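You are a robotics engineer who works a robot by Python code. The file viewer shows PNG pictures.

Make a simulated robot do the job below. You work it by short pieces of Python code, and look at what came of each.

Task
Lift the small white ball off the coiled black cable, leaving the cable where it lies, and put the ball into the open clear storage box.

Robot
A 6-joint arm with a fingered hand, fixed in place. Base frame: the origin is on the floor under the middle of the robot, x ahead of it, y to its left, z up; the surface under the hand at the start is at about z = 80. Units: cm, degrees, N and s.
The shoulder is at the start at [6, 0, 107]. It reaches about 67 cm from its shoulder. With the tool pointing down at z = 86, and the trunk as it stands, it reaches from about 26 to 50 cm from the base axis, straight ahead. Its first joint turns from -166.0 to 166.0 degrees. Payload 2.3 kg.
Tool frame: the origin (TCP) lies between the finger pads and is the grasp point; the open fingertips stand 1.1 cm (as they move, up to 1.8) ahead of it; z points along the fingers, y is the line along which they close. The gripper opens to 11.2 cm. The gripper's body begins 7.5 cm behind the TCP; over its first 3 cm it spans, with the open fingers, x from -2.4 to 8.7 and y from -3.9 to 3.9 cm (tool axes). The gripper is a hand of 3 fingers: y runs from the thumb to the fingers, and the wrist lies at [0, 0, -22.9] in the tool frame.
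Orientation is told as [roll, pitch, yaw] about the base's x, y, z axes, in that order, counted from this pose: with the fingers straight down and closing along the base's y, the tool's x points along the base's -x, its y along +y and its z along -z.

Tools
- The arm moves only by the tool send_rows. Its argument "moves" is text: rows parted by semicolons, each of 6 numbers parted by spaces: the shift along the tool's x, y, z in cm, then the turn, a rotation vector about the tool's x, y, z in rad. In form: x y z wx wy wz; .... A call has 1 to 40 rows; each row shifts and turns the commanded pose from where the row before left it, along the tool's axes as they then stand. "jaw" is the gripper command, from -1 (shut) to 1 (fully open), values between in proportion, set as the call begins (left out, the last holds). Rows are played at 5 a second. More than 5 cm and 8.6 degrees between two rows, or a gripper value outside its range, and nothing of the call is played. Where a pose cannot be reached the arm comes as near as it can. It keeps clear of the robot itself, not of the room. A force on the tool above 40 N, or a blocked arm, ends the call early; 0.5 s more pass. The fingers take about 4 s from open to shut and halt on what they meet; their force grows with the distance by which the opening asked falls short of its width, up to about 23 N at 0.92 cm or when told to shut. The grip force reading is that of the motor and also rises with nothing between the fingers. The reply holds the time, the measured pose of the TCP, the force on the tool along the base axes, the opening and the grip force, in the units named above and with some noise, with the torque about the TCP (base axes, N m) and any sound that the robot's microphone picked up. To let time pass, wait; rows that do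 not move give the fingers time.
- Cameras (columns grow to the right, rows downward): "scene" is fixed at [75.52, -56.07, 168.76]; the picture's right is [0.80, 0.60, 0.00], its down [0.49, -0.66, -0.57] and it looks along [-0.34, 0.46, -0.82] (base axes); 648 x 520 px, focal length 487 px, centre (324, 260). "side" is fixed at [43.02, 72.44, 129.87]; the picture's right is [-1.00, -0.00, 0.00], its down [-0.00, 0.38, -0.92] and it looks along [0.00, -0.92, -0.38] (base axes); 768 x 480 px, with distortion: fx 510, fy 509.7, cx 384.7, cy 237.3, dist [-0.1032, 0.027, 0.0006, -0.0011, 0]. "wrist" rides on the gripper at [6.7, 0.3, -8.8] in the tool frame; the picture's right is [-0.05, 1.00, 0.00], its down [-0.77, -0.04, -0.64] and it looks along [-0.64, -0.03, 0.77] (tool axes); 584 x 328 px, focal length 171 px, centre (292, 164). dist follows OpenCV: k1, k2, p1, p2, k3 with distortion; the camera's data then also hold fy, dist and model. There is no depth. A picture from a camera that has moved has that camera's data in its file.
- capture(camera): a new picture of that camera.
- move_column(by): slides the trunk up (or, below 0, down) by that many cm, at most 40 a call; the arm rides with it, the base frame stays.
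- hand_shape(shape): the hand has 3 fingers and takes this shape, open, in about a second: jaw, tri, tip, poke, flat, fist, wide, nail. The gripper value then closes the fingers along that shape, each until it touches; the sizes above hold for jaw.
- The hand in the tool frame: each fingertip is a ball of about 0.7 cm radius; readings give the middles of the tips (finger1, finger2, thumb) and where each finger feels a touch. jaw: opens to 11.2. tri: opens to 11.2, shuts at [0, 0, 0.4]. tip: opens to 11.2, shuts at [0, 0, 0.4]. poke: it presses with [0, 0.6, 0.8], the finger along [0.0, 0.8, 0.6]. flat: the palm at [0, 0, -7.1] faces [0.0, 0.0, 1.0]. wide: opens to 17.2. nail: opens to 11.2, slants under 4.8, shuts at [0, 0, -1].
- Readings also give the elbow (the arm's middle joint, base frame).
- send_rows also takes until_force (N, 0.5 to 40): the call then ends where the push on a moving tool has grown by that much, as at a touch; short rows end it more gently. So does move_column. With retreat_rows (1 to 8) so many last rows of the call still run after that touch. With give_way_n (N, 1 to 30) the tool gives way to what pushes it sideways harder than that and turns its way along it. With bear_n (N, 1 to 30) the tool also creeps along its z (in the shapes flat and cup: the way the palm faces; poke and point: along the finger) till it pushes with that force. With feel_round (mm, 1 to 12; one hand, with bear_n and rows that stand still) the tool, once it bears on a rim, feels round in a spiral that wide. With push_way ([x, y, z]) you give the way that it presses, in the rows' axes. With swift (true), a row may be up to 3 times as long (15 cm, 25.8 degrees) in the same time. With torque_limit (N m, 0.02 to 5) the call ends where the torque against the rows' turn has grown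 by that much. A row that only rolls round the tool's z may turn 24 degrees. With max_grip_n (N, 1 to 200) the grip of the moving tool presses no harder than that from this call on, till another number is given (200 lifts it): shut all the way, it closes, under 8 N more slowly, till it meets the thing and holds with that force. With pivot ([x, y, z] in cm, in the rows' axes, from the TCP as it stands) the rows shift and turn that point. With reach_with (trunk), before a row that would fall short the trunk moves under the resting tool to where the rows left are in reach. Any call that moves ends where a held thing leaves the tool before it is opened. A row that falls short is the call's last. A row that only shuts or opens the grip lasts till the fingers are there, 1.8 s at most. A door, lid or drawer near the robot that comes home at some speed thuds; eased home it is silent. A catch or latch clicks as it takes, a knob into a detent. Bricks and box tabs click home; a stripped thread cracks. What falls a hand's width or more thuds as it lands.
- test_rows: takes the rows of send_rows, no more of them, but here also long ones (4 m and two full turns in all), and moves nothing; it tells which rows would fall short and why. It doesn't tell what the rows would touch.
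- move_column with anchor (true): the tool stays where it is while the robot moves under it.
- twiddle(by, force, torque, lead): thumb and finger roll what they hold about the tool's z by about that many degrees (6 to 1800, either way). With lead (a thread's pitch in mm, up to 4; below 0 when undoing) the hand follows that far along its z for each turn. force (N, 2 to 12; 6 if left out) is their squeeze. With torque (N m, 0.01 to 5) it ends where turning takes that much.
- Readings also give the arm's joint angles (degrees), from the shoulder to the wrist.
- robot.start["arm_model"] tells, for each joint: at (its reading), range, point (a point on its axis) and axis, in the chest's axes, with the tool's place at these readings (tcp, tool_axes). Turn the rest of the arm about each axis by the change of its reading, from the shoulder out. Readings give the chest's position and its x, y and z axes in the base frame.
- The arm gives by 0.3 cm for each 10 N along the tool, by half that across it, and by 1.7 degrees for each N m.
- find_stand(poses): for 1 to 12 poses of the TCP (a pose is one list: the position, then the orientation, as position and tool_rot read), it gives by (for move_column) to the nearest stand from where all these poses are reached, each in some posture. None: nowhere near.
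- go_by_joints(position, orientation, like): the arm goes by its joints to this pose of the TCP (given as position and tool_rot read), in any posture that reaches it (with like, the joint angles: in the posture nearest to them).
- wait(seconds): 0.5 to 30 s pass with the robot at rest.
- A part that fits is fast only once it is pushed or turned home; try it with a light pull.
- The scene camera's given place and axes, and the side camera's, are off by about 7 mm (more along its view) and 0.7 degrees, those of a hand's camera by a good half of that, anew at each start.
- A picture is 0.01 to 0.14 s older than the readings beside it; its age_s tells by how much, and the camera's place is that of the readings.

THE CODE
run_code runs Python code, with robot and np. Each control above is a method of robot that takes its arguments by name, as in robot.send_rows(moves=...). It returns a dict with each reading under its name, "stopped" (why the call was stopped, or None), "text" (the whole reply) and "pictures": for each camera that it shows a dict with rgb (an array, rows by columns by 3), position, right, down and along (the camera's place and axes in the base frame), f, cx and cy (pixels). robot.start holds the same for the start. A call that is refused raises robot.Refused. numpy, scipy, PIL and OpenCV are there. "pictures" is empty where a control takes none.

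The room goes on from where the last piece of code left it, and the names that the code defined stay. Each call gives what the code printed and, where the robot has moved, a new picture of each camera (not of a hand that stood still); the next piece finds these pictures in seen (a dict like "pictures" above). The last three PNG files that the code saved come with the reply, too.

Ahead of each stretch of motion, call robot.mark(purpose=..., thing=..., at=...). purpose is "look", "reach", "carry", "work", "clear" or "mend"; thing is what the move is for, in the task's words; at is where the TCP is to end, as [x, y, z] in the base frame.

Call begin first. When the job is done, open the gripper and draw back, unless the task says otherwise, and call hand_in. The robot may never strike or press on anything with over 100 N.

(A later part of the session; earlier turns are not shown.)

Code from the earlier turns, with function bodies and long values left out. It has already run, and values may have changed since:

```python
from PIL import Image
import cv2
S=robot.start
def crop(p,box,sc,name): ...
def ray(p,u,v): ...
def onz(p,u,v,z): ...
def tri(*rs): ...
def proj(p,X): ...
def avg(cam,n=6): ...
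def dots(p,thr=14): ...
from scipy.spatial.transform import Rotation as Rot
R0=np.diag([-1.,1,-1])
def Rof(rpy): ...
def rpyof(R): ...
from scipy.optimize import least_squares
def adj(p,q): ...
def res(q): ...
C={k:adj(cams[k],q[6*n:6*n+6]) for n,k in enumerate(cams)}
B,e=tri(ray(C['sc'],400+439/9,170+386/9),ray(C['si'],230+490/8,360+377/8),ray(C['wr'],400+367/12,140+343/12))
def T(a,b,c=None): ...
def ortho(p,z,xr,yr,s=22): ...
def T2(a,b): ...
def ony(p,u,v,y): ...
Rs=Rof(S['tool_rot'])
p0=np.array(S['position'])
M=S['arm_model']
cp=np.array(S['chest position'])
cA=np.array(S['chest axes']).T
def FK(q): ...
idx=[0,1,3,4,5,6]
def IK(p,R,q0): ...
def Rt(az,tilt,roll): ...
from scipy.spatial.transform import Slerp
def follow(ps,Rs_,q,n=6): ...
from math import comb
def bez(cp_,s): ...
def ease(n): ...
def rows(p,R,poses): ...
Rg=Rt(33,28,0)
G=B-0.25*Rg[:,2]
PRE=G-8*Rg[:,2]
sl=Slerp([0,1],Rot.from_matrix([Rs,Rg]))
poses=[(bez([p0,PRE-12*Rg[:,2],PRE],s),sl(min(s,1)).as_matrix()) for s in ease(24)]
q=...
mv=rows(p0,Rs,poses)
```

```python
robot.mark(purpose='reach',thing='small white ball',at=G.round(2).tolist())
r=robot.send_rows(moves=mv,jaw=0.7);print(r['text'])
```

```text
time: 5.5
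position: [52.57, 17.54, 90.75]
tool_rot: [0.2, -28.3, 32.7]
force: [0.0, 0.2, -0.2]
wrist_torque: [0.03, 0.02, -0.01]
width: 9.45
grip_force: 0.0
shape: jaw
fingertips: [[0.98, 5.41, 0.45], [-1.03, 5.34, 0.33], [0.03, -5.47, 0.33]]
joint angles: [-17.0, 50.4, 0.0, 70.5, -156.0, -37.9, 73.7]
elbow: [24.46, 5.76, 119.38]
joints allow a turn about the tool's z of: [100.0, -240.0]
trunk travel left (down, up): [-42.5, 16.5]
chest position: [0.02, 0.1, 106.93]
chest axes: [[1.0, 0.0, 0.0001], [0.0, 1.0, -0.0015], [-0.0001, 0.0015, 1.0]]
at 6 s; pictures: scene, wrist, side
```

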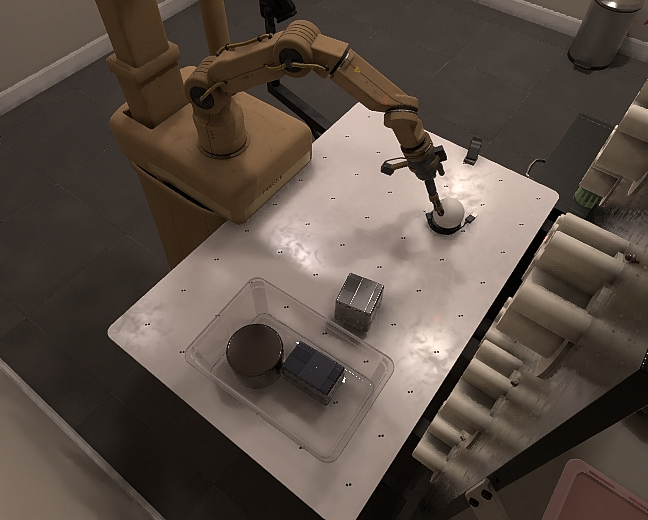

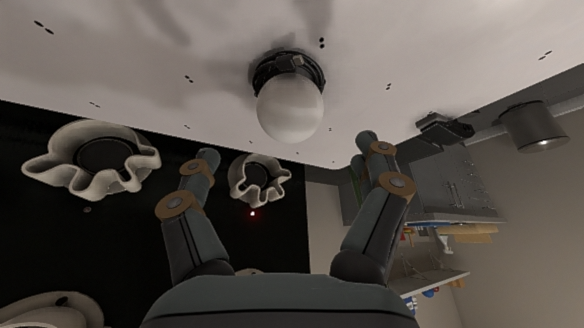

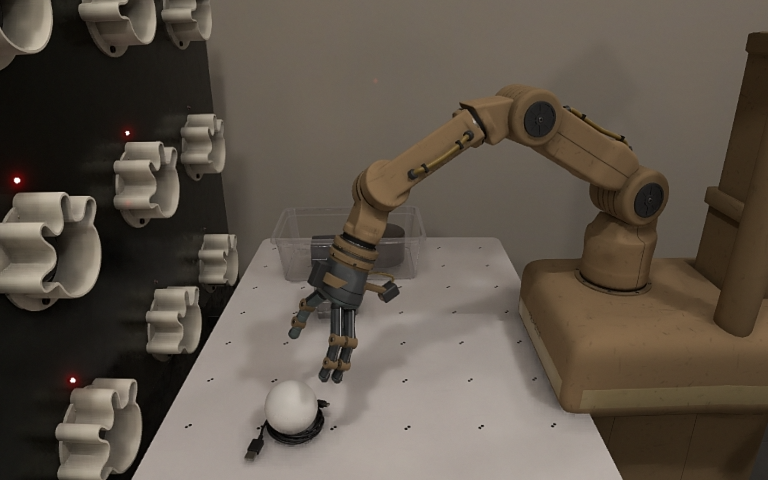

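```python
def pose(r): return np.array(r['position']),Rof(r['tool_rot'])
p1,R1=pose(r)
wt={a:Rs.T@(C['wr'][a]-(p0 if a=='position' else 0)) for a in ['position','right','down','along']}
print(wt)
def cur(r,pics):
    p,R=pose(r);w=dict(pics['wrist'])
    for a in wt: w[a]=R@wt[a]+(p if a=='position' else 0)
    return dict(C['sc'],rgb=pics['scene']['rgb']),dict(C['si'],rgb=pics['side']['rgb']),w
def sph(c,X,rad):
    d=X-c['position'];L=np.linalg.norm(d);d/=L;a=np.cross(d,[0,0,1.]);a/=np.linalg.norm(a);b=np.cross(d,a);t=np.tan(np.arcsin(rad/L))
    return np.array([proj(c,c['position']+L*(d+t*(np.cos(h)*a+np.sin(h)*b))) for h in np.linspace(0,2*np.pi,24)])
def over(c,box,s,items,name):
    im=np.array(Image.fromarray(np.clip(c['rgb']*1.25,0,255).astype(np.uint8)).crop(box).resize(((box[2]-box[0])*s,(box[3]-box[1])*s),Image.BICUBIC))
    for X,rad in items:
        for uv in sph(c,np.array(X,float),rad): cv2.circle(im,tuple(((uv-box[:2])*s).round().astype(int).tolist()),1,(255,0,0),-1)
    Image.fromarray(im).save(name)
a,b,c=cur(r,seen);it=[(B,3.5)]+[(p1+R1@np.array(t),.7) for t in r['fingertips']]
over(a,(370,135,490,245),8,it,'a.png');over(b,(240,255,410,465),5,it,'b.png');over(c,(160,30,430,210),4,it,'c.png')
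print(R1.T@(B-p1))
```

```text
{'position': array([ 7.27,  0.65, -9.24]), 'right': array([-0.05,  1.  , -0.  ]), 'down': array([-0.77, -0.04, -0.64]), 'along': array([-0.64, -0.03,  0.77])}
[0.32 0.07 8.24]
at 6 s; pictures: a.png, b.png, c.png
```

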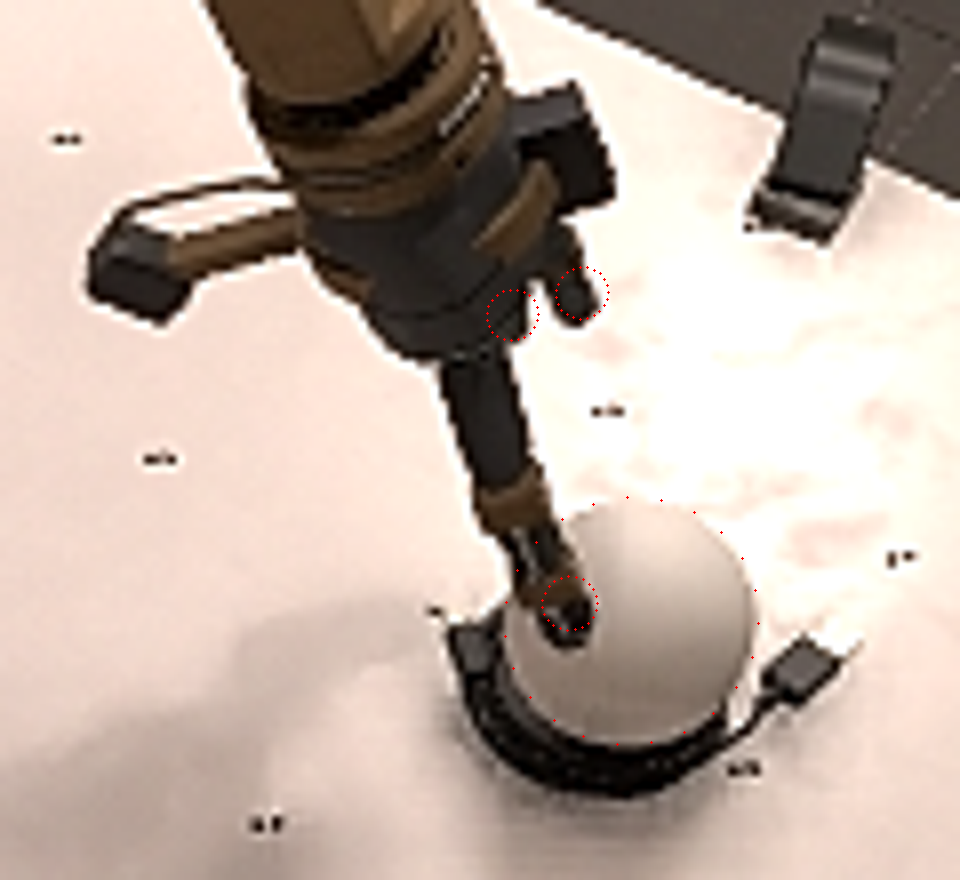

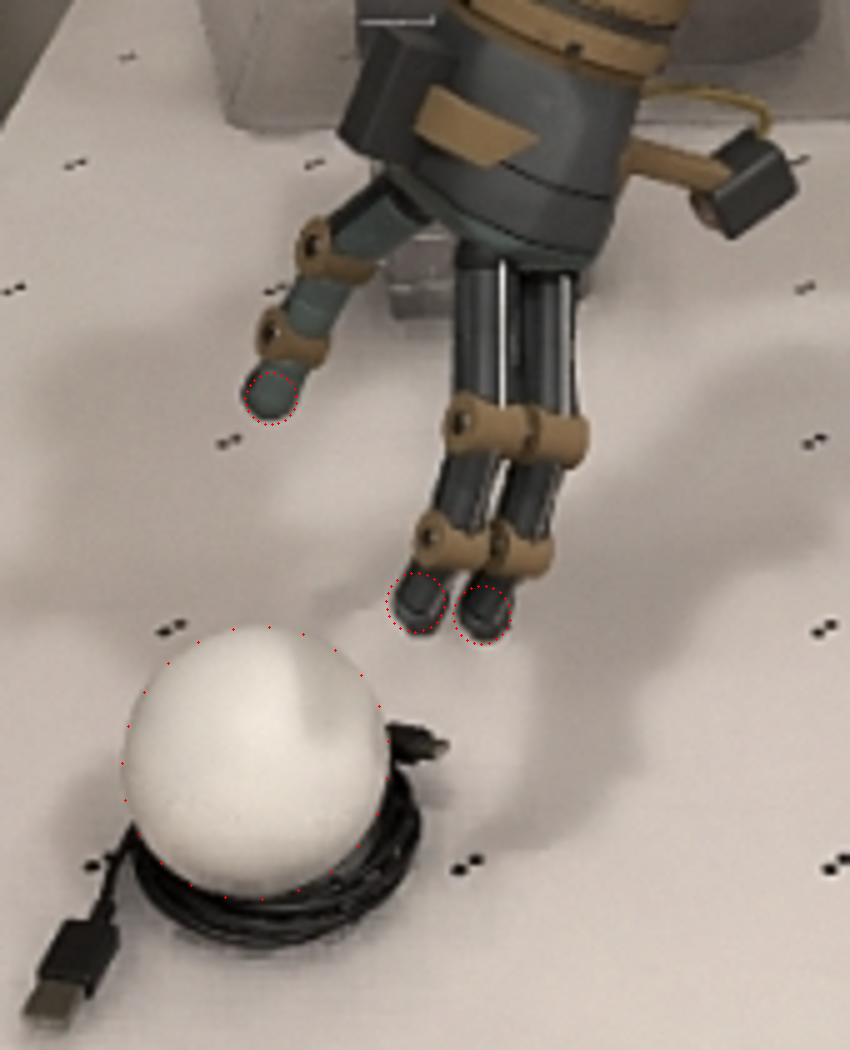

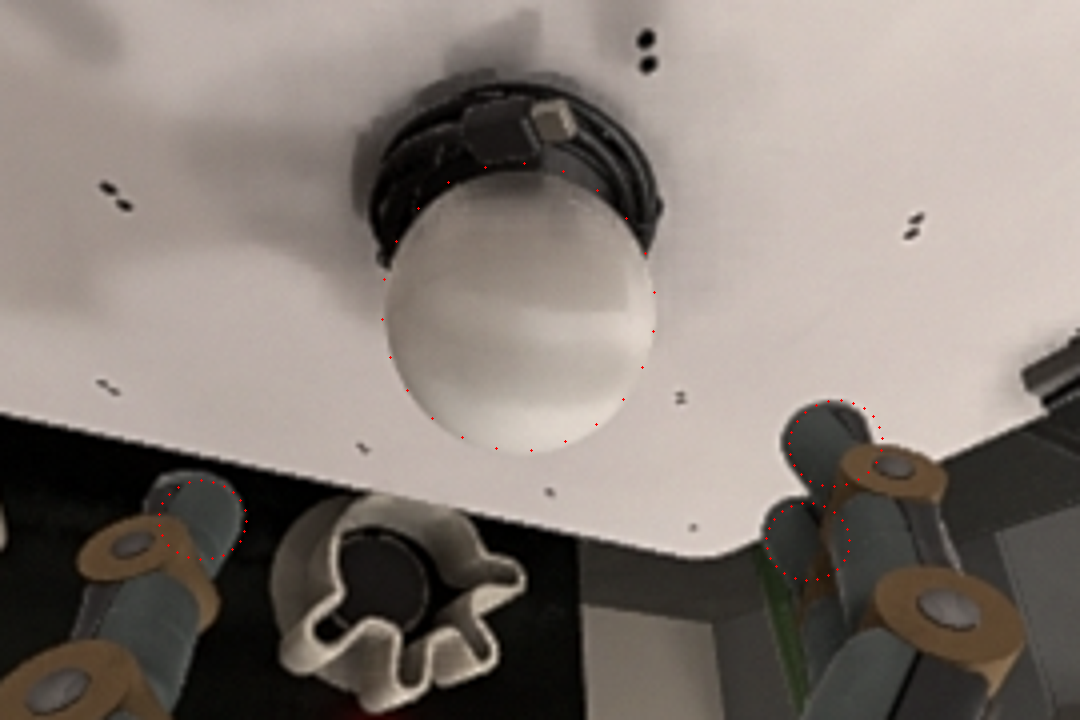

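```python
d=np.array([0.25,0.1,8.0])
mv=rows(p1,R1,[(p1+R1@d*s,R1) for s in ease(8)])
r=robot.send_rows(moves=mv);print(r['text'])
p2,R2=pose(r);print('ball in tool',R2.T@(B-p2))
if not r['stopped'] and np.linalg.norm(R2.T@(B-p2)-[0,0,.25])<.5:
    r=robot.send_rows(moves='0 0 0 0 0 0',jaw=-1,max_grip_n=8);print(r['text'])
```

```text
max step [1.28 0.  ]
time: 7.4
position: [55.46, 19.41, 83.55]
tool_rot: [0.3, -28.2, 32.7]
force: [-0.5, 0.3, -1.7]
wrist_torque: [0.0, -0.03, 0.02]
width: 9.45
grip_force: 0.0
shape: jaw
fingertips: [[0.98, 5.41, 0.45], [-1.03, 5.34, 0.33], [0.03, -5.47, 0.33]]
joint angles: [-18.3, 71.9, 0.0, 46.6, -157.1, -40.4, 77.4]
elbow: [27.28, 7.13, 111.43]
joints allow a turn about the tool's z of: [90.0, -250.0]
trunk travel left (down, up): [-42.5, 16.5]
chest position: [0.04, 0.12, 106.93]
chest axes: [[1.0, 0.0, -0.0001], [0.0, 1.0, -0.0016], [0.0001, 0.0016, 1.0]]
ball in tool [-0.07  0.09  0.27]
time: 9.5
position: [55.46, 19.4, 83.6]
tool_rot: [0.2, -28.3, 32.7]
force: [0.2, -1.4, -0.1]
mean force: [0.15, 0.09, 0.18]
wrist_torque: [0.01, 0.02, -0.01]
width: 6.28
grip_force: 7.8
shape: jaw
fingertips: [[1.01, 3.76, 0.44], [-0.98, 3.67, 0.35], [0.02, -4.17, 0.33]]
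touch: [[0.98, 3.2, 0.43], [-0.79, 3.17, 0.43], [-0.04, -3.66, 0.29]]
joint angles: [-18.3, 71.8, 0.0, 46.7, -157.1, -40.2, 77.3]
elbow: [27.36, 7.26, 111.55]
joints allow a turn about the tool's z of: [90.0, -250.0]
trunk travel left (down, up): [-42.5, 16.5]
chest position: [0.03, 0.11, 106.93]
chest axes: [[1.0, 0.0, 0.0], [0.0, 1.0, -0.0016], [0.0, 0.0016, 1.0]]
at 10 s; pictures: scene, wrist, side
```

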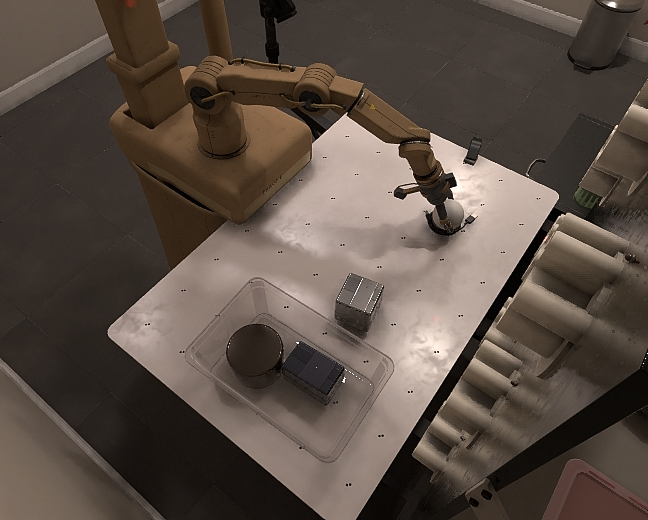

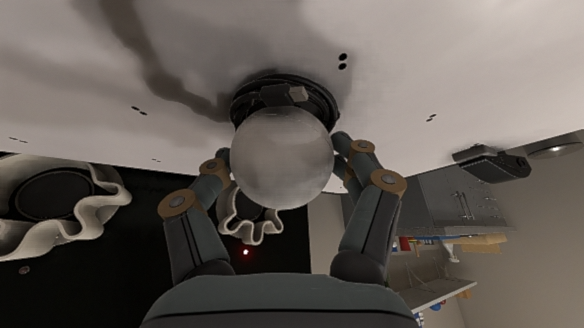

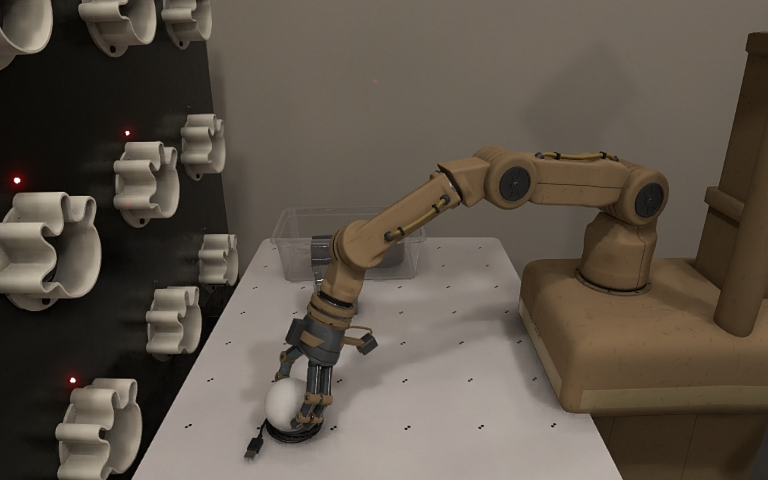

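```python
p2,R2=pose(r);a,b,c=cur(r,seen)
wtool=dict(seen['wrist'],**wt)
def onx(p,u,v,x):
    o,d=ray(p,u,v); return o+d*(x-o[0])/d[0]
print('thumb',onx(wtool,176,202,1),onx(wtool,211,166,.9),'f1',onx(wtool,388,181,1.95),onx(wtool,362,146,1.85))
print('open thumb',onx(wtool,174,203,1),onx(wtool,193,166,.9),'f1',onx(wtool,397,182,1.95),onx(wtool,383,147,1.85))
bt=np.array([0,-.15,.3])
over(b,(240,290,400,465),5,[(p2+R2@bt,3.45)],'b.png');over(c,(150,60,420,240),4,[(p2+R2@bt,3.45)],'c.png')
# box frame
ang=np.radians(1.9);bc=np.array([50.85,-31.85]);Rb=np.array([[np.cos(ang),-np.sin(ang)],[np.sin(ang),np.cos(ang)]])
def rr(hx,hy,z,rad=1.5):
    pts=[]
    for k,(sx,sy) in enumerate([(1,1),(-1,1),(-1,-1),(1,-1)]):
        for t in np.linspace(0,np.pi/2,4)+k*np.pi/2: pts.append(np.r_[bc+Rb@[sx*(hx-rad)+rad*np.cos(t),sy*(hy-rad)+rad*np.sin(t)],z])
    return pts
def poly(c,box,s,Ls,name):
    im=np.array(Image.fromarray(np.clip(c['rgb']*1.4,0,255).astype(np.uint8)).crop(box).resize(((box[2]-box[0])*s,(box[3]-box[1])*s),Image.BICUBIC))
    for L in Ls:
        for i in range(len(L)):
            for t in np.arange(0,1,min(1,1/np.linalg.norm(np.array(L[i])-L[i-1]))):
                uv=proj(c,np.array(L[i])*t+np.array(L[i-1])*(1-t));cv2.circle(im,tuple(((uv-box[:2])*s).round().astype(int).tolist()),1,(255,0,0),-1)
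    Image.fromarray(im).save(name)
blk=[(49.23,-26.68),(58.7,-26.12),(59.08,-31.95),(49.59,-32.5)]
cyl=[(43.66+5*np.cos(t),-33.16+5*np.sin(t)) for t in np.linspace(0,6.1,30)]
LL=[rr(16,10.4,90,2.3),rr(13.9,8.4,80.1),[(x,y,86.45) for x,y in blk],[(x,y,80.2) for x,y in blk],[(x,y,86.75) for x,y in cyl]]
poly(C['sc'],(175,265,405,470),5,LL,'a.png')
```

```text
thumb [ 1.   -5.15 -4.13] [ 0.9  -4.5  -1.42] f1 [ 1.95  4.42 -4.17] [ 1.85  4.24 -1.37]
open thumb [ 1.   -5.22 -4.18] [ 0.9  -5.63 -1.35] f1 [ 1.95  4.75 -4.24] [ 1.85  5.3  -1.55]
at 10 s; pictures: b.png, c.png, a.png
```

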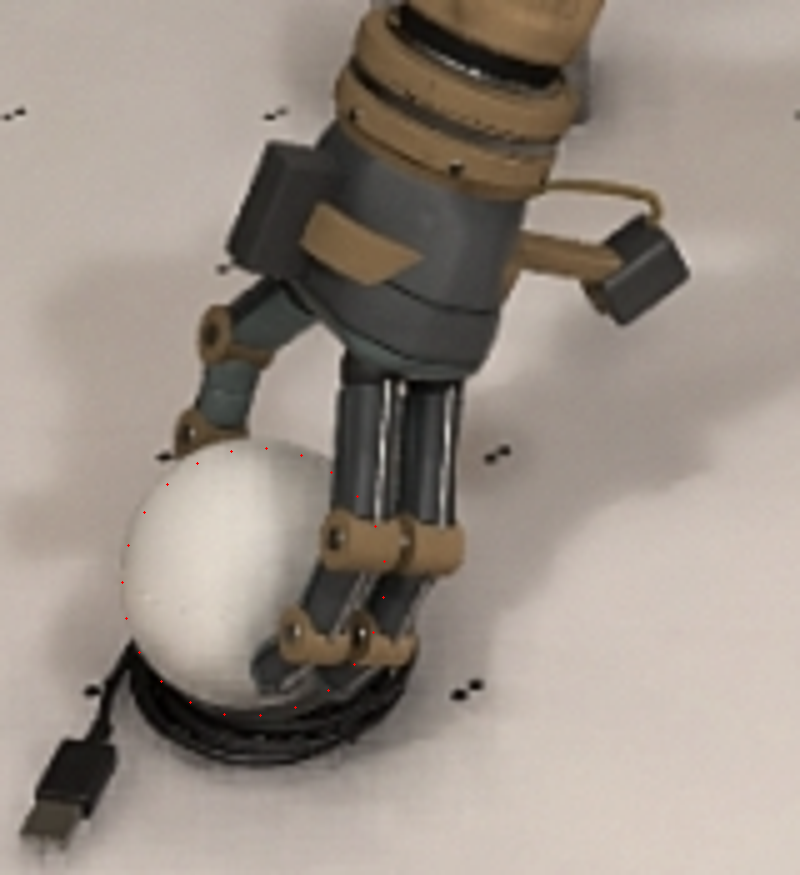

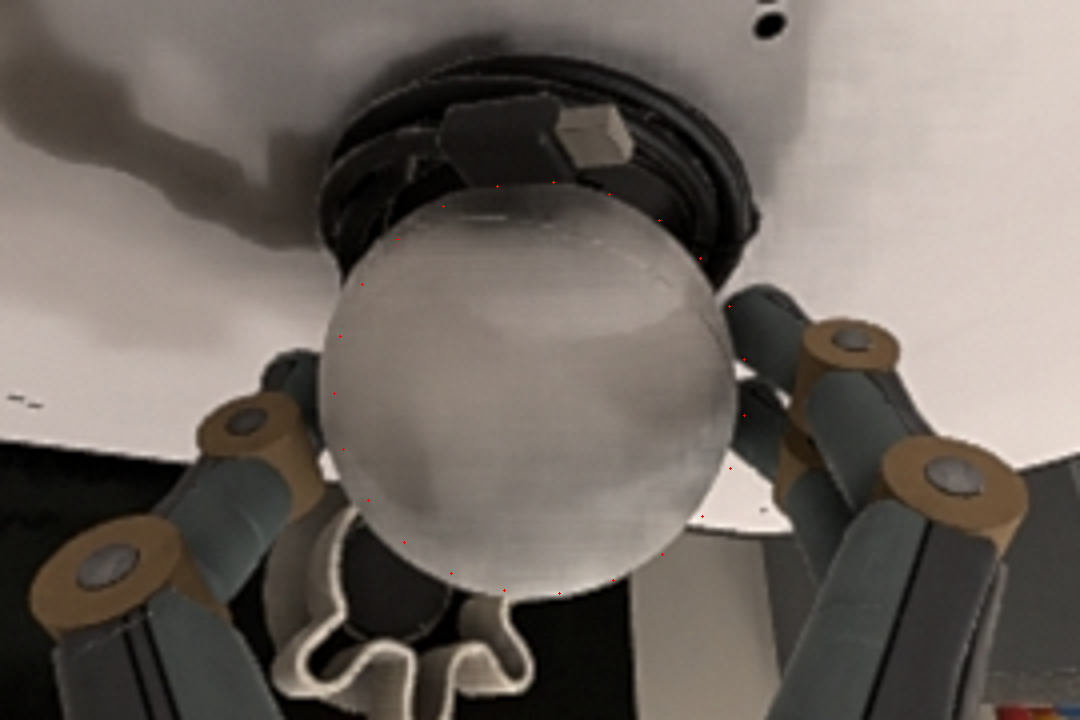

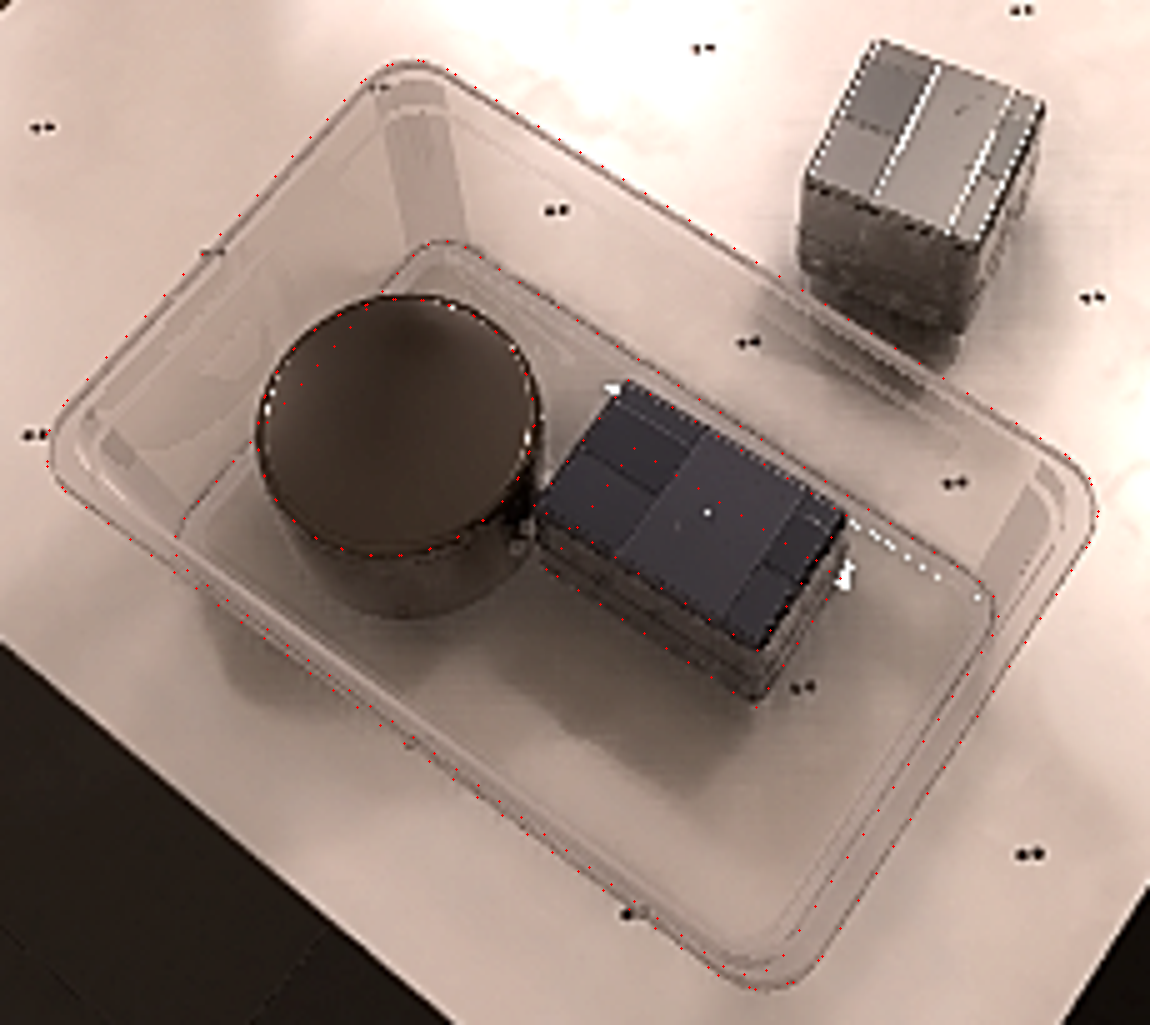

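```python
bt=np.array([0,-.25,.3])
H=[];Hn=[]
def cap(a,b,ra,rb,n):
    for t in np.linspace(0,1,7): H.append(np.r_[np.array(a)*(1-t)+np.array(b)*t,ra*(1-t)+rb*t]);Hn.append(n)
for x in (1,-1):
    cap((x,2.4,-7.2),(x,4.7,-4.2),.95,.9,'f%d prox'%x);cap((x,4.7,-4.2),(x,4.8,-1.45),1.15,1.0,'f%d mid'%x);cap((x,4.8,-1.45),(x,4.7,.4),.8,.75,'f%d tip'%x)
cap((0,-2.5,-7.2),(0,-5.2,-4.15),1,1,'th prox');cap((0,-5.2,-4.15),(0,-5.1,-1.4),1.25,1.1,'th mid');cap((0,-5.1,-1.4),(0,-4.8,.3),.85,.8,'th tip')
for z in (-8.5,-9.6,-11):
    for x in (1.3,-1.3): cap((x,-2.7,z),(x,2.7,z),1.25,1.25,'palm')
    for y in (2.7,-2.7): cap((-1.3,y,z),(1.3,y,z),1.25,1.25,'palm')
for y in (-.8,.8): cap((-3.9,y,-9.1),(-3.9,y,-11.3),.7,.7,'lug')
cap((2.5,0,-10.2),(7.7,0,-10.2),.7,.7,'strut');cap((7.7,-.5,-10.2),(7.7,.7,-10.2),1.7,1.7,'cam');cap((0,0,-13),(0,0,-23),3.3,4.5,'wrist')
H=np.array(H);Hn=np.array(Hn)
def sdbox(q,h):
    d=np.abs(q)-h;return np.linalg.norm(np.maximum(d,0),axis=-1)+np.minimum(d.max(-1),0)
def rz(a): return Rot.from_euler('z',a,degrees=True).as_matrix()
def sd(X):
    blk_=sdbox((X-[54.15,-29.3,83.25])@rz(3.4),[4.78,2.95,3.25])
    cy=sdbox(np.c_[np.hypot(X[:,0]-43.5,X[:,1]+33.05),X[:,2]-83.4],[5.1,3.4])
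    q=(X[:,:2]-bc)@Rb;z=X[:,2];g=np.clip((z-80)/10,0,1)*1.1
    ins=np.minimum(13.7+g-np.abs(q[:,0]),8.2+g-np.abs(q[:,1]));hz=np.abs(ins+.55)-.55
    wall=np.where(z>90,np.hypot(np.maximum(hz,0),z-90),hz)
    cube=sdbox((X-[52.45,-12,83.5])@rz(11),[3.7,3.7,3.7])
    return np.c_[blk_,cy,wall,z-80.1,cube]
on=['block','cyl','wall','floor','cube']
def clear(p,R,v=False):
    d=sd(p+H[:,:3]@R.T)-H[:,3:]
    if v: return {on[j]:(round(float(d[:,j].min()),2),str(Hn[d[:,j].argmin()])) for j in range(4)}
    return d.min()
from scipy.optimize import differential_evolution,minimize
def lane_y(x,z):
    ys=np.linspace(-38,-35,61);d=sd(np.c_[np.full(61,x),ys,np.full(61,z)])[:,[0,2]].min(1);return ys[d.argmax()],d.max()-3.5
print([lane_y(x,83.6) for x in (52.5,54,56,58)])
sh=np.array([6.1,0.05,107.])
def mintilt(pb,az,L=43.85):
    for tl in np.arange(30,75,.25):
        z=Rt(az,tl,0)[:,2]
        if np.linalg.norm(pb-23.2*z-sh)<L: return tl
for zb in (83.6,84.2,85):
    out=[]
    for x in np.arange(52,59,.5):
        pb=np.array([x,lane_y(x,zb)[0],zb])
        for az in range(-40,-14,3):
            tl=mintilt(pb,az)
            if tl is None: continue
            for ro in range(-180,180,6):
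                R=Rt(az,tl,ro);out.append((clear(pb-R@bt,R),x,pb[1],az,tl,ro))
    out.sort(reverse=True)
    for o in out[:4]+[o for o in out if 60<o[5]<170][:4]:
        R=Rt(*o[3:]);p=np.array([o[1],o[2],zb])-R@bt;print(zb,np.round(o,2),clear(p,R,1))
```

```text
[(np.float64(-36.4), np.float64(0.4937954731239378)), (np.float64(-36.3), np.float64(0.5287828394299581)), (np.float64(-36.2), np.float64(0.5475716037895113)), (np.float64(-36.1), np.float64(0.5663603681490565))]
83.6 [ -0.81  55.   -36.25 -37.    50.75 -78.  ] {'block': (-0.52, 'th mid'), 'cyl': (-0.81, 'palm'), 'wall': (0.34, 'cam'), 'floor': (-0.75, 'th tip')}
83.6 [ -0.81  55.   -36.25 -34.    50.75 -84.  ] {'block': (-0.69, 'th mid'), 'cyl': (-0.81, 'palm'), 'wall': (0.73, 'cam'), 'floor': (-0.8, 'th tip')}
83.6 [ -0.81  55.   -36.25 -40.    51.   -72.  ] {'block': (-0.52, 'th prox'), 'cyl': (-0.81, 'palm'), 'wall': (-0.01, 'cam'), 'floor': (-0.66, 'th tip')}
83.6 [ -0.86  55.   -36.25 -31.    51.25 -90.  ] {'block': (-0.86, 'th mid'), 'cyl': (-0.85, 'palm'), 'wall': (1.13, 'cam'), 'floor': (-0.85, 'th tip')}
83.6 [ -1.02  55.5  -36.25 -37.    52.75 156.  ] {'block': (-0.87, 'th mid'), 'cyl': (-1.02, 'palm'), 'wall': (-0.28, 'f1 tip'), 'floor': (0.36, 'f-1 tip')}
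83.6 [ -1.06  55.5  -36.25 -34.    53.   156.  ] {'block': (-0.91, 'th mid'), 'cyl': (-1.06, 'f-1 prox'), 'wall': (-0.46, 'f1 tip'), 'floor': (0.35, 'f-1 tip')}
83.6 [ -1.1   55.5  -36.25 -40.    53.25 156.  ] {'block': (-0.82, 'th mid'), 'cyl': (-1.1, 'palm'), 'wall': (-0.09, 'f1 tip'), 'floor': (0.34, 'f-1 tip')}
83.6 [ -1.16  55.   -36.25 -40.    51.   144.  ] {'block': (0.11, 'lug'), 'cyl': (-1.16, 'f-1 prox'), 'wall': (0.54, 'f1 tip'), 'floor': (-0.2, 'f-1 tip')}
84.2 [ -0.43  55.5  -36.25 -34.    52.25 -36.  ] {'block': (-0.43, 'f1 mid'), 'cyl': (-0.43, 'palm'), 'wall': (0.53, 'cam'), 'floor': (1.19, 'th tip')}
84.2 [ -0.44  55.5  -36.25 -37.    52.25 -36.  ] {'block': (-0.33, 'f1 mid'), 'cyl': (-0.44, 'th prox'), 'wall': (0.21, 'cam'), 'floor': (1.19, 'th tip')}
84.2 [ -0.47  55.5  -36.25 -40.    52.5  -36.  ] {'block': (-0.22, 'f1 mid'), 'cyl': (-0.47, 'palm'), 'wall': (-0.09, 'cam'), 'floor': (1.18, 'th tip')}
84.2 [ -0.5   55.5  -36.25 -37.    52.25 -66.  ] {'block': (-0.5, 'th prox'), 'cyl': (-0.49, 'th mid'), 'wall': (0.03, 'cam'), 'floor': (0.01, 'th tip')}
84.2 [ -0.68  56.   -36.25 -34.    54.5  156.  ] {'block': (-0.58, 'th mid'), 'cyl': (-0.68, 'palm'), 'wall': (-0.43, 'f1 tip'), 'floor': (0.91, 'f-1 tip')}
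84.2 [ -0.68  56.   -36.25 -37.    54.5  156.  ] {'block': (-0.48, 'th mid'), 'cyl': (-0.68, 'palm'), 'wall': (-0.25, 'f1 tip'), 'floor': (0.91, 'f-1 tip')}
84.2 [ -0.7   55.5  -36.25 -40.    52.5  144.  ] {'block': (-0.13, 'lug'), 'cyl': (-0.7, 'f-1 prox'), 'wall': (0.55, 'f1 tip'), 'floor': (0.34, 'f-1 tip')}
84.2 [ -0.72  56.   -36.25 -40.    54.75 156.  ] {'block': (-0.41, 'th mid'), 'cyl': (-0.72, 'palm'), 'wall': (-0.06, 'f1 tip'), 'floor': (0.9, 'f-1 tip')}
85 [ -0.04  55.5  -36.3  -28.    53.   -36.  ] {'block': (0.04, 'f1 tip'), 'cyl': (-0.04, 'th prox'), 'wall': (0.72, 'th tip'), 'floor': (1.96, 'th tip')}
85 [ -0.05  56.   -36.3  -34.    53.75 -66.  ] {'block': (-0.04, 'th prox'), 'cyl': (-0.05, 'th prox'), 'wall': (0.31, 'cam'), 'floor': (0.75, 'th tip')}
85 [ -0.06  56.   -36.3  -37.    53.75 -54.  ] {'block': (0.23, 'th prox'), 'cyl': (-0.06, 'th prox'), 'wall': (0.02, 'cam'), 'floor': (1.13, 'th tip')}
85 [ -0.06  56.   -36.3  -37.    53.75 -48.  ] {'block': (0.06, 'cam'), 'cyl': (-0.06, 'th prox'), 'wall': (0.04, 'cam'), 'floor': (1.37, 'th tip')}
85 [ -0.19  56.5  -36.25 -37.    56.   156.  ] {'block': (-0.02, 'lug'), 'cyl': (-0.11, 'palm'), 'wall': (-0.19, 'f1 tip'), 'floor': (1.67, 'f-1 tip')}
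85 [ -0.21  56.   -36.3  -40.    54.   144.  ] {'block': (-0.12, 'f-1 prox'), 'cyl': (-0.21, 'f-1 prox'), 'wall': (0.54, 'f1 tip'), 'floor': (1.08, 'f-1 tip')}
85 [ -0.22  56.   -36.3  -40.    54.   156.  ] {'block': (0.24, 'th mid'), 'cyl': (-0.22, 'f-1 prox'), 'wall': (-0.01, 'f1 tip'), 'floor': (1.72, 'f-1 tip')}
85 [ -0.23  56.   -36.3  -37.    53.75 156.  ] {'block': (0.17, 'th mid'), 'cyl': (-0.23, 'f-1 prox'), 'wall': (-0.2, 'f1 tip'), 'floor': (1.73, 'f-1 tip')}
at 10 s; pictures: none, as the robot has not moved
```

```python
def ballclear(p,R): return sd((p+R@bt)[None])[0,:3]-3.5
def solve(m,ro0):
    q0,_=IK([55,-36.3,86],Rt(-32,52,ro0),[39,82,0,36,-155,-18,-54-(ro0-125)])
    def un(x):
        q=np.zeros(7);q[idx]=x;p,R,_=FK(q);return p,Rot.from_matrix(R).as_matrix()
    def con(x):
        p,R=un(x);d=sd(p+H[:,:3]@R.T)-H[:,3:];return np.r_[d[:,:4].ravel()-m,ballclear(p,R)-.5]
    f=minimize(lambda x:(un(x)[0]+un(x)[1]@bt)[2],q0[idx],method='SLSQP',constraints={'type':'ineq','fun':con},bounds=[(0,60),(40,110),(16,90),(-160,-100),(-60,-14),(-165,165)],options={'maxiter':300})
    p,R=un(f.x);z=R[:,2];az=np.degrees(np.arctan2(z[1],z[0]));tl=np.degrees(np.arccos(-z[2]));ro=-np.degrees(Rot.from_matrix(Rt(az,tl,0).T@R).as_rotvec()[2])
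    print(m,p+R@bt,np.round([az,tl,ro],1),f.x.round(0),clear(p,R,1),ballclear(p,R));return p,R
for m in (.1,.3,.5):
    for ro0 in (110,145,-40): solve(m,ro0)
```

```text
0.1 [ 56.53 -36.12  84.96] [-31.7  52.5 145.7] [  38.   92.   17. -160.  -22.  -68.] {'block': (0.56, 'lug'), 'cyl': (0.1, 'f-1 prox'), 'wall': (0.1, 'f1 tip'), 'floor': (1.18, 'f-1 tip')} [0.5  4.79 0.79]
0.1 [ 56.53 -36.12  84.96] [-31.7  52.5 145.7] [  38.   92.   17. -160.  -22.  -68.] {'block': (0.56, 'lug'), 'cyl': (0.1, 'f-1 prox'), 'wall': (0.1, 'f1 tip'), 'floor': (1.18, 'f-1 tip')} [0.5  4.79 0.79]
0.1 [ 27.28 -34.22  81.05] [  17.2    3.1 -168.5] [  60.   63.   65. -160.  -60. -165.] {'block': (14.77, 'cam'), 'cyl': (5.2, 'cam'), 'wall': (0.5, 'cam'), 'floor': (0.1, 'th tip')} [18.84  7.67  5.22]
0.3 [ 56.7  -36.11  85.29] [-31.6  52.8 142.3] [  37.   92.   17. -160.  -22.  -64.] {'block': (0.69, 'f-1 prox'), 'cyl': (0.3, 'f-1 prox'), 'wall': (0.3, 'f1 tip'), 'floor': (1.34, 'f-1 tip')} [0.5  4.95 0.83]
0.3 [ 56.7  -36.11  85.29] [-31.6  52.8 142.3] [  37.   92.   17. -160.  -22.  -64.] {'block': (0.69, 'f-1 prox'), 'cyl': (0.3, 'f-1 prox'), 'wall': (0.3, 'f1 tip'), 'floor': (1.34, 'f-1 tip')} [0.5  4.95 0.83]
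0.3 [ 54.42 -26.3   69.41] [-24.7  42.5  26.6] [  30.  110.   16. -160.  -14.   47.] {'block': (0.53, 'palm'), 'cyl': (2.39, 'palm'), 'wall': (-2.92, 'wrist'), 'floor': (-13.61, 'f1 tip')} [ 7.09  9.61 -0.73]
0.5 [45.57 -7.01 81.45] [  65.3    3.1 -168.5] [  12.   62.   66. -160.  -60. -165.] {'block': (15.42, 'lug'), 'cyl': (16.28, 'lug'), 'wall': (9.43, 'lug'), 'floor': (0.5, 'f-1 tip')} [16.47 17.53 12.05]
0.5 [43.96 -8.08 81.45] [  98.8    3.3 -168.8] [  14.   60.   70. -160.  -60.  160.] {'block': (14.69, 'lug'), 'cyl': (15.29, 'lug'), 'wall': (8.5, 'lug'), 'floor': (0.5, 'th tip')} [15.78 16.37 11.02]
0.5 [ 55.75 -36.17  85.66] [-25.8  50.9 -39. ] [  40.   91.   16. -146.  -29.  103.] {'block': (0.5, 'f1 tip'), 'cyl': (0.5, 'th prox'), 'wall': (1.01, 'th tip'), 'floor': (2.54, 'th tip')} [0.5  4.04 0.84]
at 10 s; pictures: none, as the robot has not moved
```

```python
Rp=Rt(-31,52.7,141);PB=np.array([56.55,-36.15,85.5]);PP=PB-Rp@bt
print(IK(PP,Rp,[37,92,0,17,-160,-22,-64]),clear(PP,Rp,1))
robot.mark(purpose='carry',thing='small white ball',at=PP.round(2).tolist())
mv=rows(p2,R2,[(bez([p2,p2+[0,0,4],p2+[-.4,-.4,7]],s),R2) for s in ease(7)])
r=robot.send_rows(moves=mv);print(r['text'])
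```

```text
(array([  37.82,   88.94,    0.  ,   22.9 , -155.83,  -19.13,  -68.94]), np.float64(1.859683103195928e-13)) {'block': (0.84, 'f-1 prox'), 'cyl': (0.19, 'f-1 prox'), 'wall': (0.33, 'f1 tip'), 'floor': (1.49, 'f-1 tip')}
max step [1.34 0.  ]
time: 11.3
position: [55.07, 19.1, 90.59]
tool_rot: [0.2, -28.3, 32.7]
force: [0.2, -0.5, -0.7]
wrist_torque: [-0.01, -0.03, -0.02]
width: 6.23
grip_force: 8.4
shape: jaw
fingertips: [[0.99, 3.58, 0.51], [-0.98, 3.57, 0.49], [-0.04, -4.24, 0.31]]
touch: [[0.89, 3.2, 0.4], [-0.86, 3.19, 0.36], [0.0, -3.68, 0.26]]
joint angles: [-18.1, 60.4, 0.0, 50.8, -156.5, -48.7, 81.8]
elbow: [26.24, 6.68, 115.34]
joints allow a turn about the tool's z of: [90.0, -250.0]
trunk travel left (down, up): [-42.5, 16.5]
chest position: [0.03, 0.11, 106.93]
chest axes: [[1.0, 0.0, 0.0], [0.0, 1.0, -0.0016], [0.0, 0.0016, 1.0]]
at 11 s; pictures: scene, wrist, side
```

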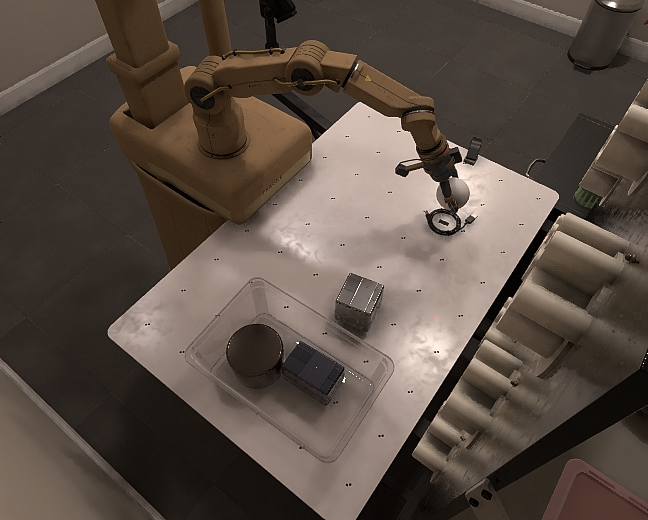

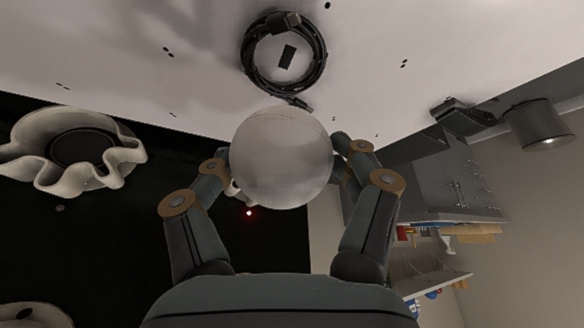

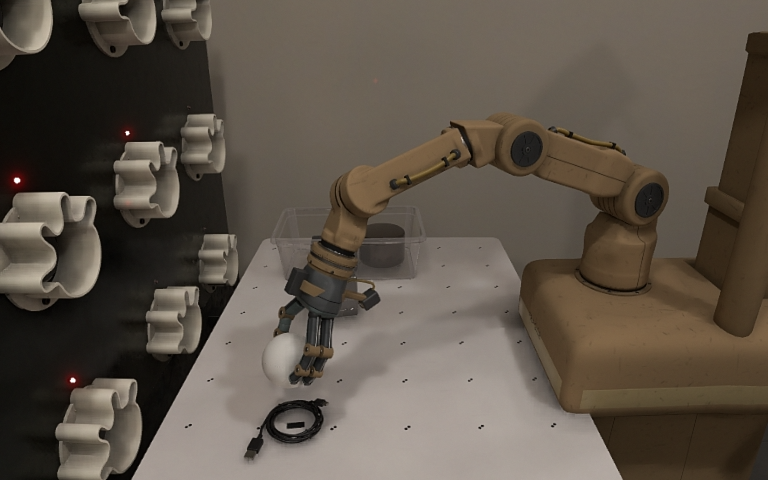

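```python
p3,R3=pose(r);bt=np.array([0,-.35,.3])
PB=np.array([56.65,-36.15,85.55]);PP=PB-Rp@bt;AB=PP+[-.3,0.2,9]
qa,_=IK(p3,R3,r['joint angles']);qb,_=IK(AB,Rp,[38,70,0,40,-156,-19,-69]);print(qa,qb)
poses=[];q=qa.copy()
for s in ease(28):
    p=bez([p3,p3+[-1,-4,9],AB+[-1,6,7],AB],s);w=qa[4:]*(1-s)+qb[4:]*s
    def rr_(x):
        return FK(np.r_[x[0],x[1],0,x[2],w])[0]-p
    x=least_squares(rr_,q[[0,1,3]]).x;q=np.r_[x[0],x[1],0,x[2],w];R=Rot.from_matrix(FK(q)[1]).as_matrix();poses.append((p,R))
    print(p,q.round(0),round(clear(p,R),1),round(sd((p+R@bt)[None]).min()-3.5,1))
mv=rows(p3,R3,poses);print(robot.test_rows(moves=mv)['text'])
print(robot.test_rows(moves=rows(p3,R3,poses+[(AB+(PP-AB)*s,Rp) for s in ease(8)]))['text'])
```

```text
[ -18.28   60.05    0.     52.01 -156.87  -47.64   81.59] [  37.88   68.79    0.     40.45 -157.47  -22.01  -65.72]
[55.05 19.03 90.74] [ -18.   60.    0.   52. -157.  -47.   81.] 9.0 6.9
[55.02 18.83 91.09] [ -18.   59.    0.   54. -157.  -47.   79.] 9.3 7.2
[54.96 18.45 91.61] [ -18.   57.    0.   55. -157.  -47.   76.] 9.7 7.8
[54.9  17.81 92.27] [ -17.   55.    0.   58. -157.  -46.   72.] 10.2 8.4
[54.83 16.83 93.02] [ -16.   53.    0.   60. -157.  -45.   67.] 10.8 9.2
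[54.76 15.41 93.86] [ -14.   50.    0.   64. -157.  -44.   62.] 11.5 10.0
[54.7  13.47 94.73] [ -12.   47.    0.   67. -157.  -43.   55.] 12.1 10.9
[54.65 11.09 95.57] [ -10.   44.    0.   71. -157.  -42.   48.] 12.7 11.8
[54.63  8.42 96.31] [  -7.   41.    0.   74. -157.  -41.   42.] 13.3 12.6
[54.62  5.5  96.96] [  -3.   39.    0.   77. -157.  -40.   35.] 13.7 12.7
[54.62  2.38 97.51] [   1.   37.    0.   78. -157.  -38.   28.] 13.7 10.7
[54.64 -0.89 97.96] [   4.   36.    0.   80. -157.  -37.   21.] 11.1 9.1
[54.68 -4.26 98.32] [   8.   36.    0.   80. -157.  -36.   15.] 8.9 8.0
[54.73 -7.7  98.57] [  12.   36.    0.   80. -157.  -35.    8.] 7.7 7.8
[ 54.79 -11.14  98.73] [  16.   37.    0.   79. -157.  -34.    1.] 7.6 8.0
[ 54.87 -14.56  98.78] [  20.   39.    0.   77. -157.  -32.   -6.] 7.6 7.5
[ 54.95 -17.89  98.73] [  23.   41.    0.   74. -157.  -31.  -12.] 5.6 5.8
[ 55.05 -21.09  98.57] [  26.   43.    0.   71. -157.  -30.  -19.] 4.5 5.1
[ 55.15 -24.13  98.31] [  29.   46.    0.   67. -157.  -29.  -26.] 4.0 5.0
[ 55.26 -26.94  97.94] [  31.   50.    0.   62. -157.  -28.  -33.] 5.0 5.7
[ 55.38 -29.48  97.46] [  33.   54.    0.   58. -157.  -27.  -39.] 6.5 6.8
[ 55.5  -31.6   96.91] [  35.   57.    0.   53. -157.  -25.  -46.] 6.0 6.9
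[ 55.6  -33.19  96.35] [  36.   61.    0.   49. -157.  -25.  -51.] 5.7 6.4
[ 55.7  -34.33  95.82] [  37.   64.    0.   46. -157.  -24.  -56.] 4.6 5.3
[ 55.77 -35.11  95.34] [  37.   66.    0.   44. -157.  -23.  -60.] 3.6 4.4
[ 55.83 -35.61  94.94] [  38.   67.    0.   42. -157.  -22.  -63.] 3.0 3.8
[ 55.87 -35.89  94.67] [  38.   68.    0.   41. -157.  -22.  -65.] 2.6 3.4
[ 55.89 -35.99  94.56] [  38.   69.    0.   40. -157.  -22.  -66.] 2.5 3.3
max step [3.45 5.49]
every row is in reach
fingertips at the last pose, as now bent (base frame): [[53.9, -38.6, 93.3], [53.7, -37.1, 92.1], [59.4, -34.1, 96.6]]
max step [3.45 5.49]
every row is in reach
fingertips at the last pose, as now bent (base frame): [[54.2, -38.9, 84.3], [54.0, -37.3, 83.1], [59.7, -34.4, 87.7]]
at 11 s; pictures: scene, wrist, side
```

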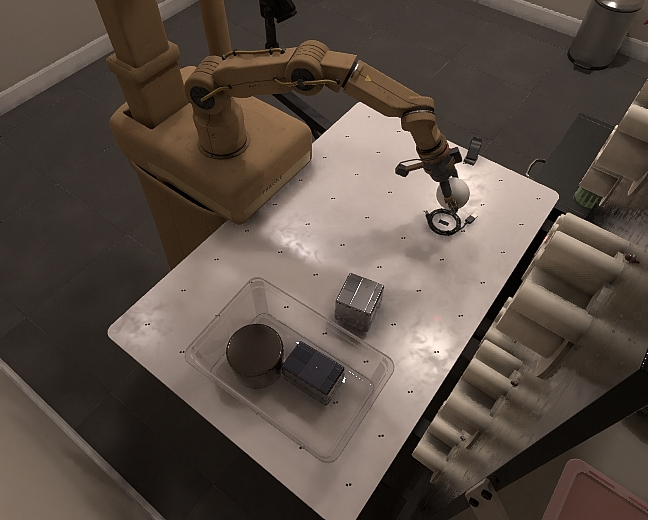

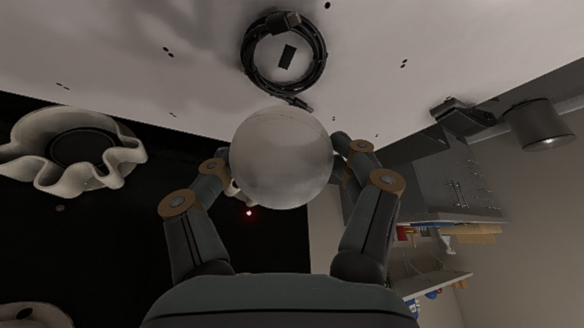

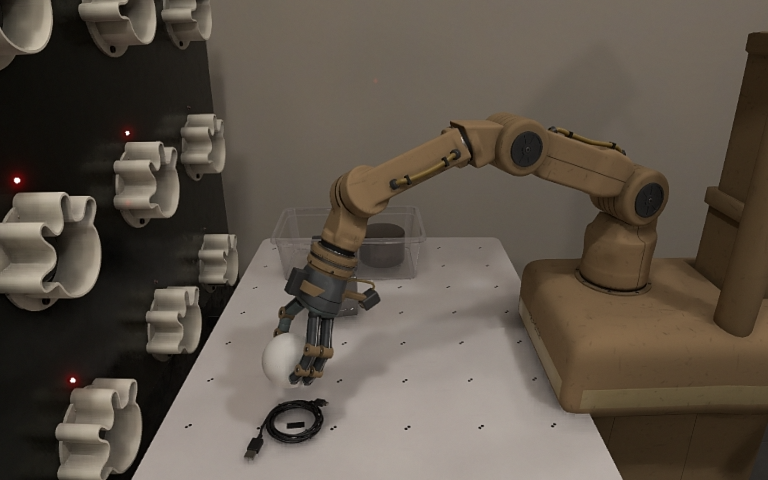

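```python
robot.mark(purpose='carry',thing='small white ball',at=PP.round(2).tolist())
r=robot.send_rows(moves=mv);print(r['text']);print(AB,rpyof(Rp))
```

```text
time: 18.0
position: [56.24, -35.97, 94.87]
tool_rot: [-39.9, 38.4, 95.6]
force: [0.6, -0.4, -0.9]
wrist_torque: [0.0, -0.01, 0.02]
width: 6.23
grip_force: 8.2
shape: jaw
fingertips: [[0.99, 3.58, 0.51], [-0.98, 3.57, 0.49], [-0.04, -4.24, 0.31]]
touch: [[0.95, 3.22, 0.45], [-0.81, 3.23, 0.48], [0.01, -3.67, 0.28]]
joint angles: [37.6, 69.6, 0.0, 37.8, -158.9, -23.6, -63.2]
elbow: [23.85, -13.83, 111.89]
joints allow a turn about the tool's z of: [230.0, -110.0]
trunk travel left (down, up): [-42.5, 16.5]
chest position: [-0.02, 0.08, 106.91]
chest axes: [[1.0, 0.0, 0.0001], [0.0, 1.0, -0.0002], [-0.0001, 0.0002, 1.0]]
[ 55.89 -35.99  94.56] [-39.56  38.18  95.81]
at 18 s; pictures: scene, wrist, side
```

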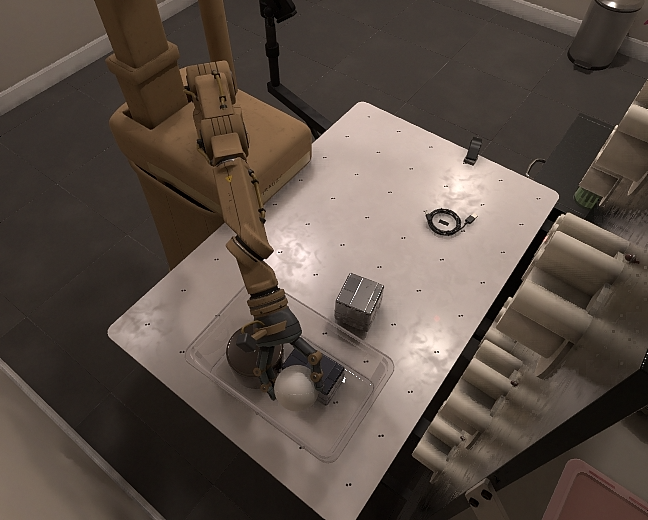

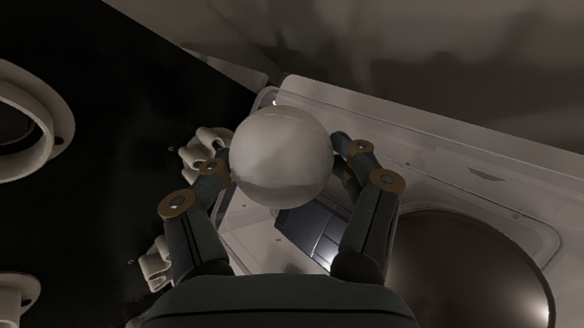

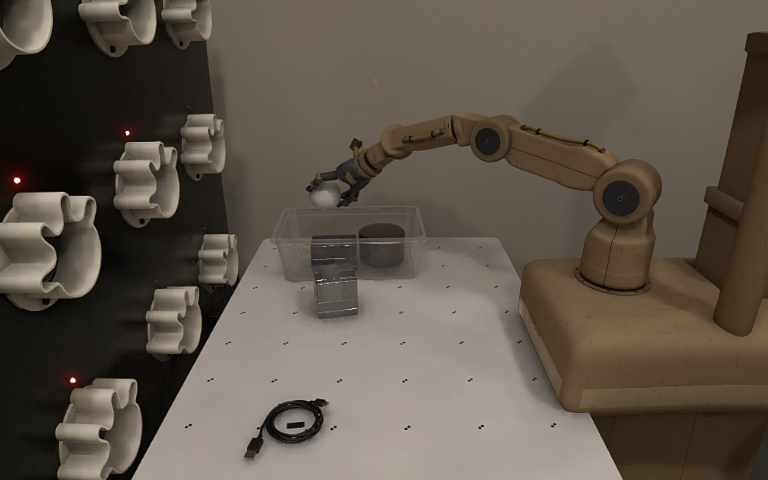

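```python
p4,R4=pose(r);a,b,c=cur(r,seen)
cyl=[(43.5+5.1*np.cos(t),-33.05+5.1*np.sin(t)) for t in np.linspace(0,6.1,30)]
LL=[rr(16,10.4,90,2.3),rr(13.7,8.2,80.1),[(x,y,86.45) for x,y in blk],[(x,y,86.75) for x,y in cyl]]
LL=[[X for X in L if (np.array(X)-c['position'])@c['along']>1] for L in LL]
poly(c,(200,60,584,328),3,LL,'a.png')
it=[(p4+R4@bt,3.5)]+[(p4+R4@np.array(t),.7) for t in r['fingertips']]
over(a,(215,280,365,430),6,it,'b.png');over(b,(285,125,425,285),6,it,'c.png')
```

```text
at 18 s; pictures: a.png, b.png, c.png
```

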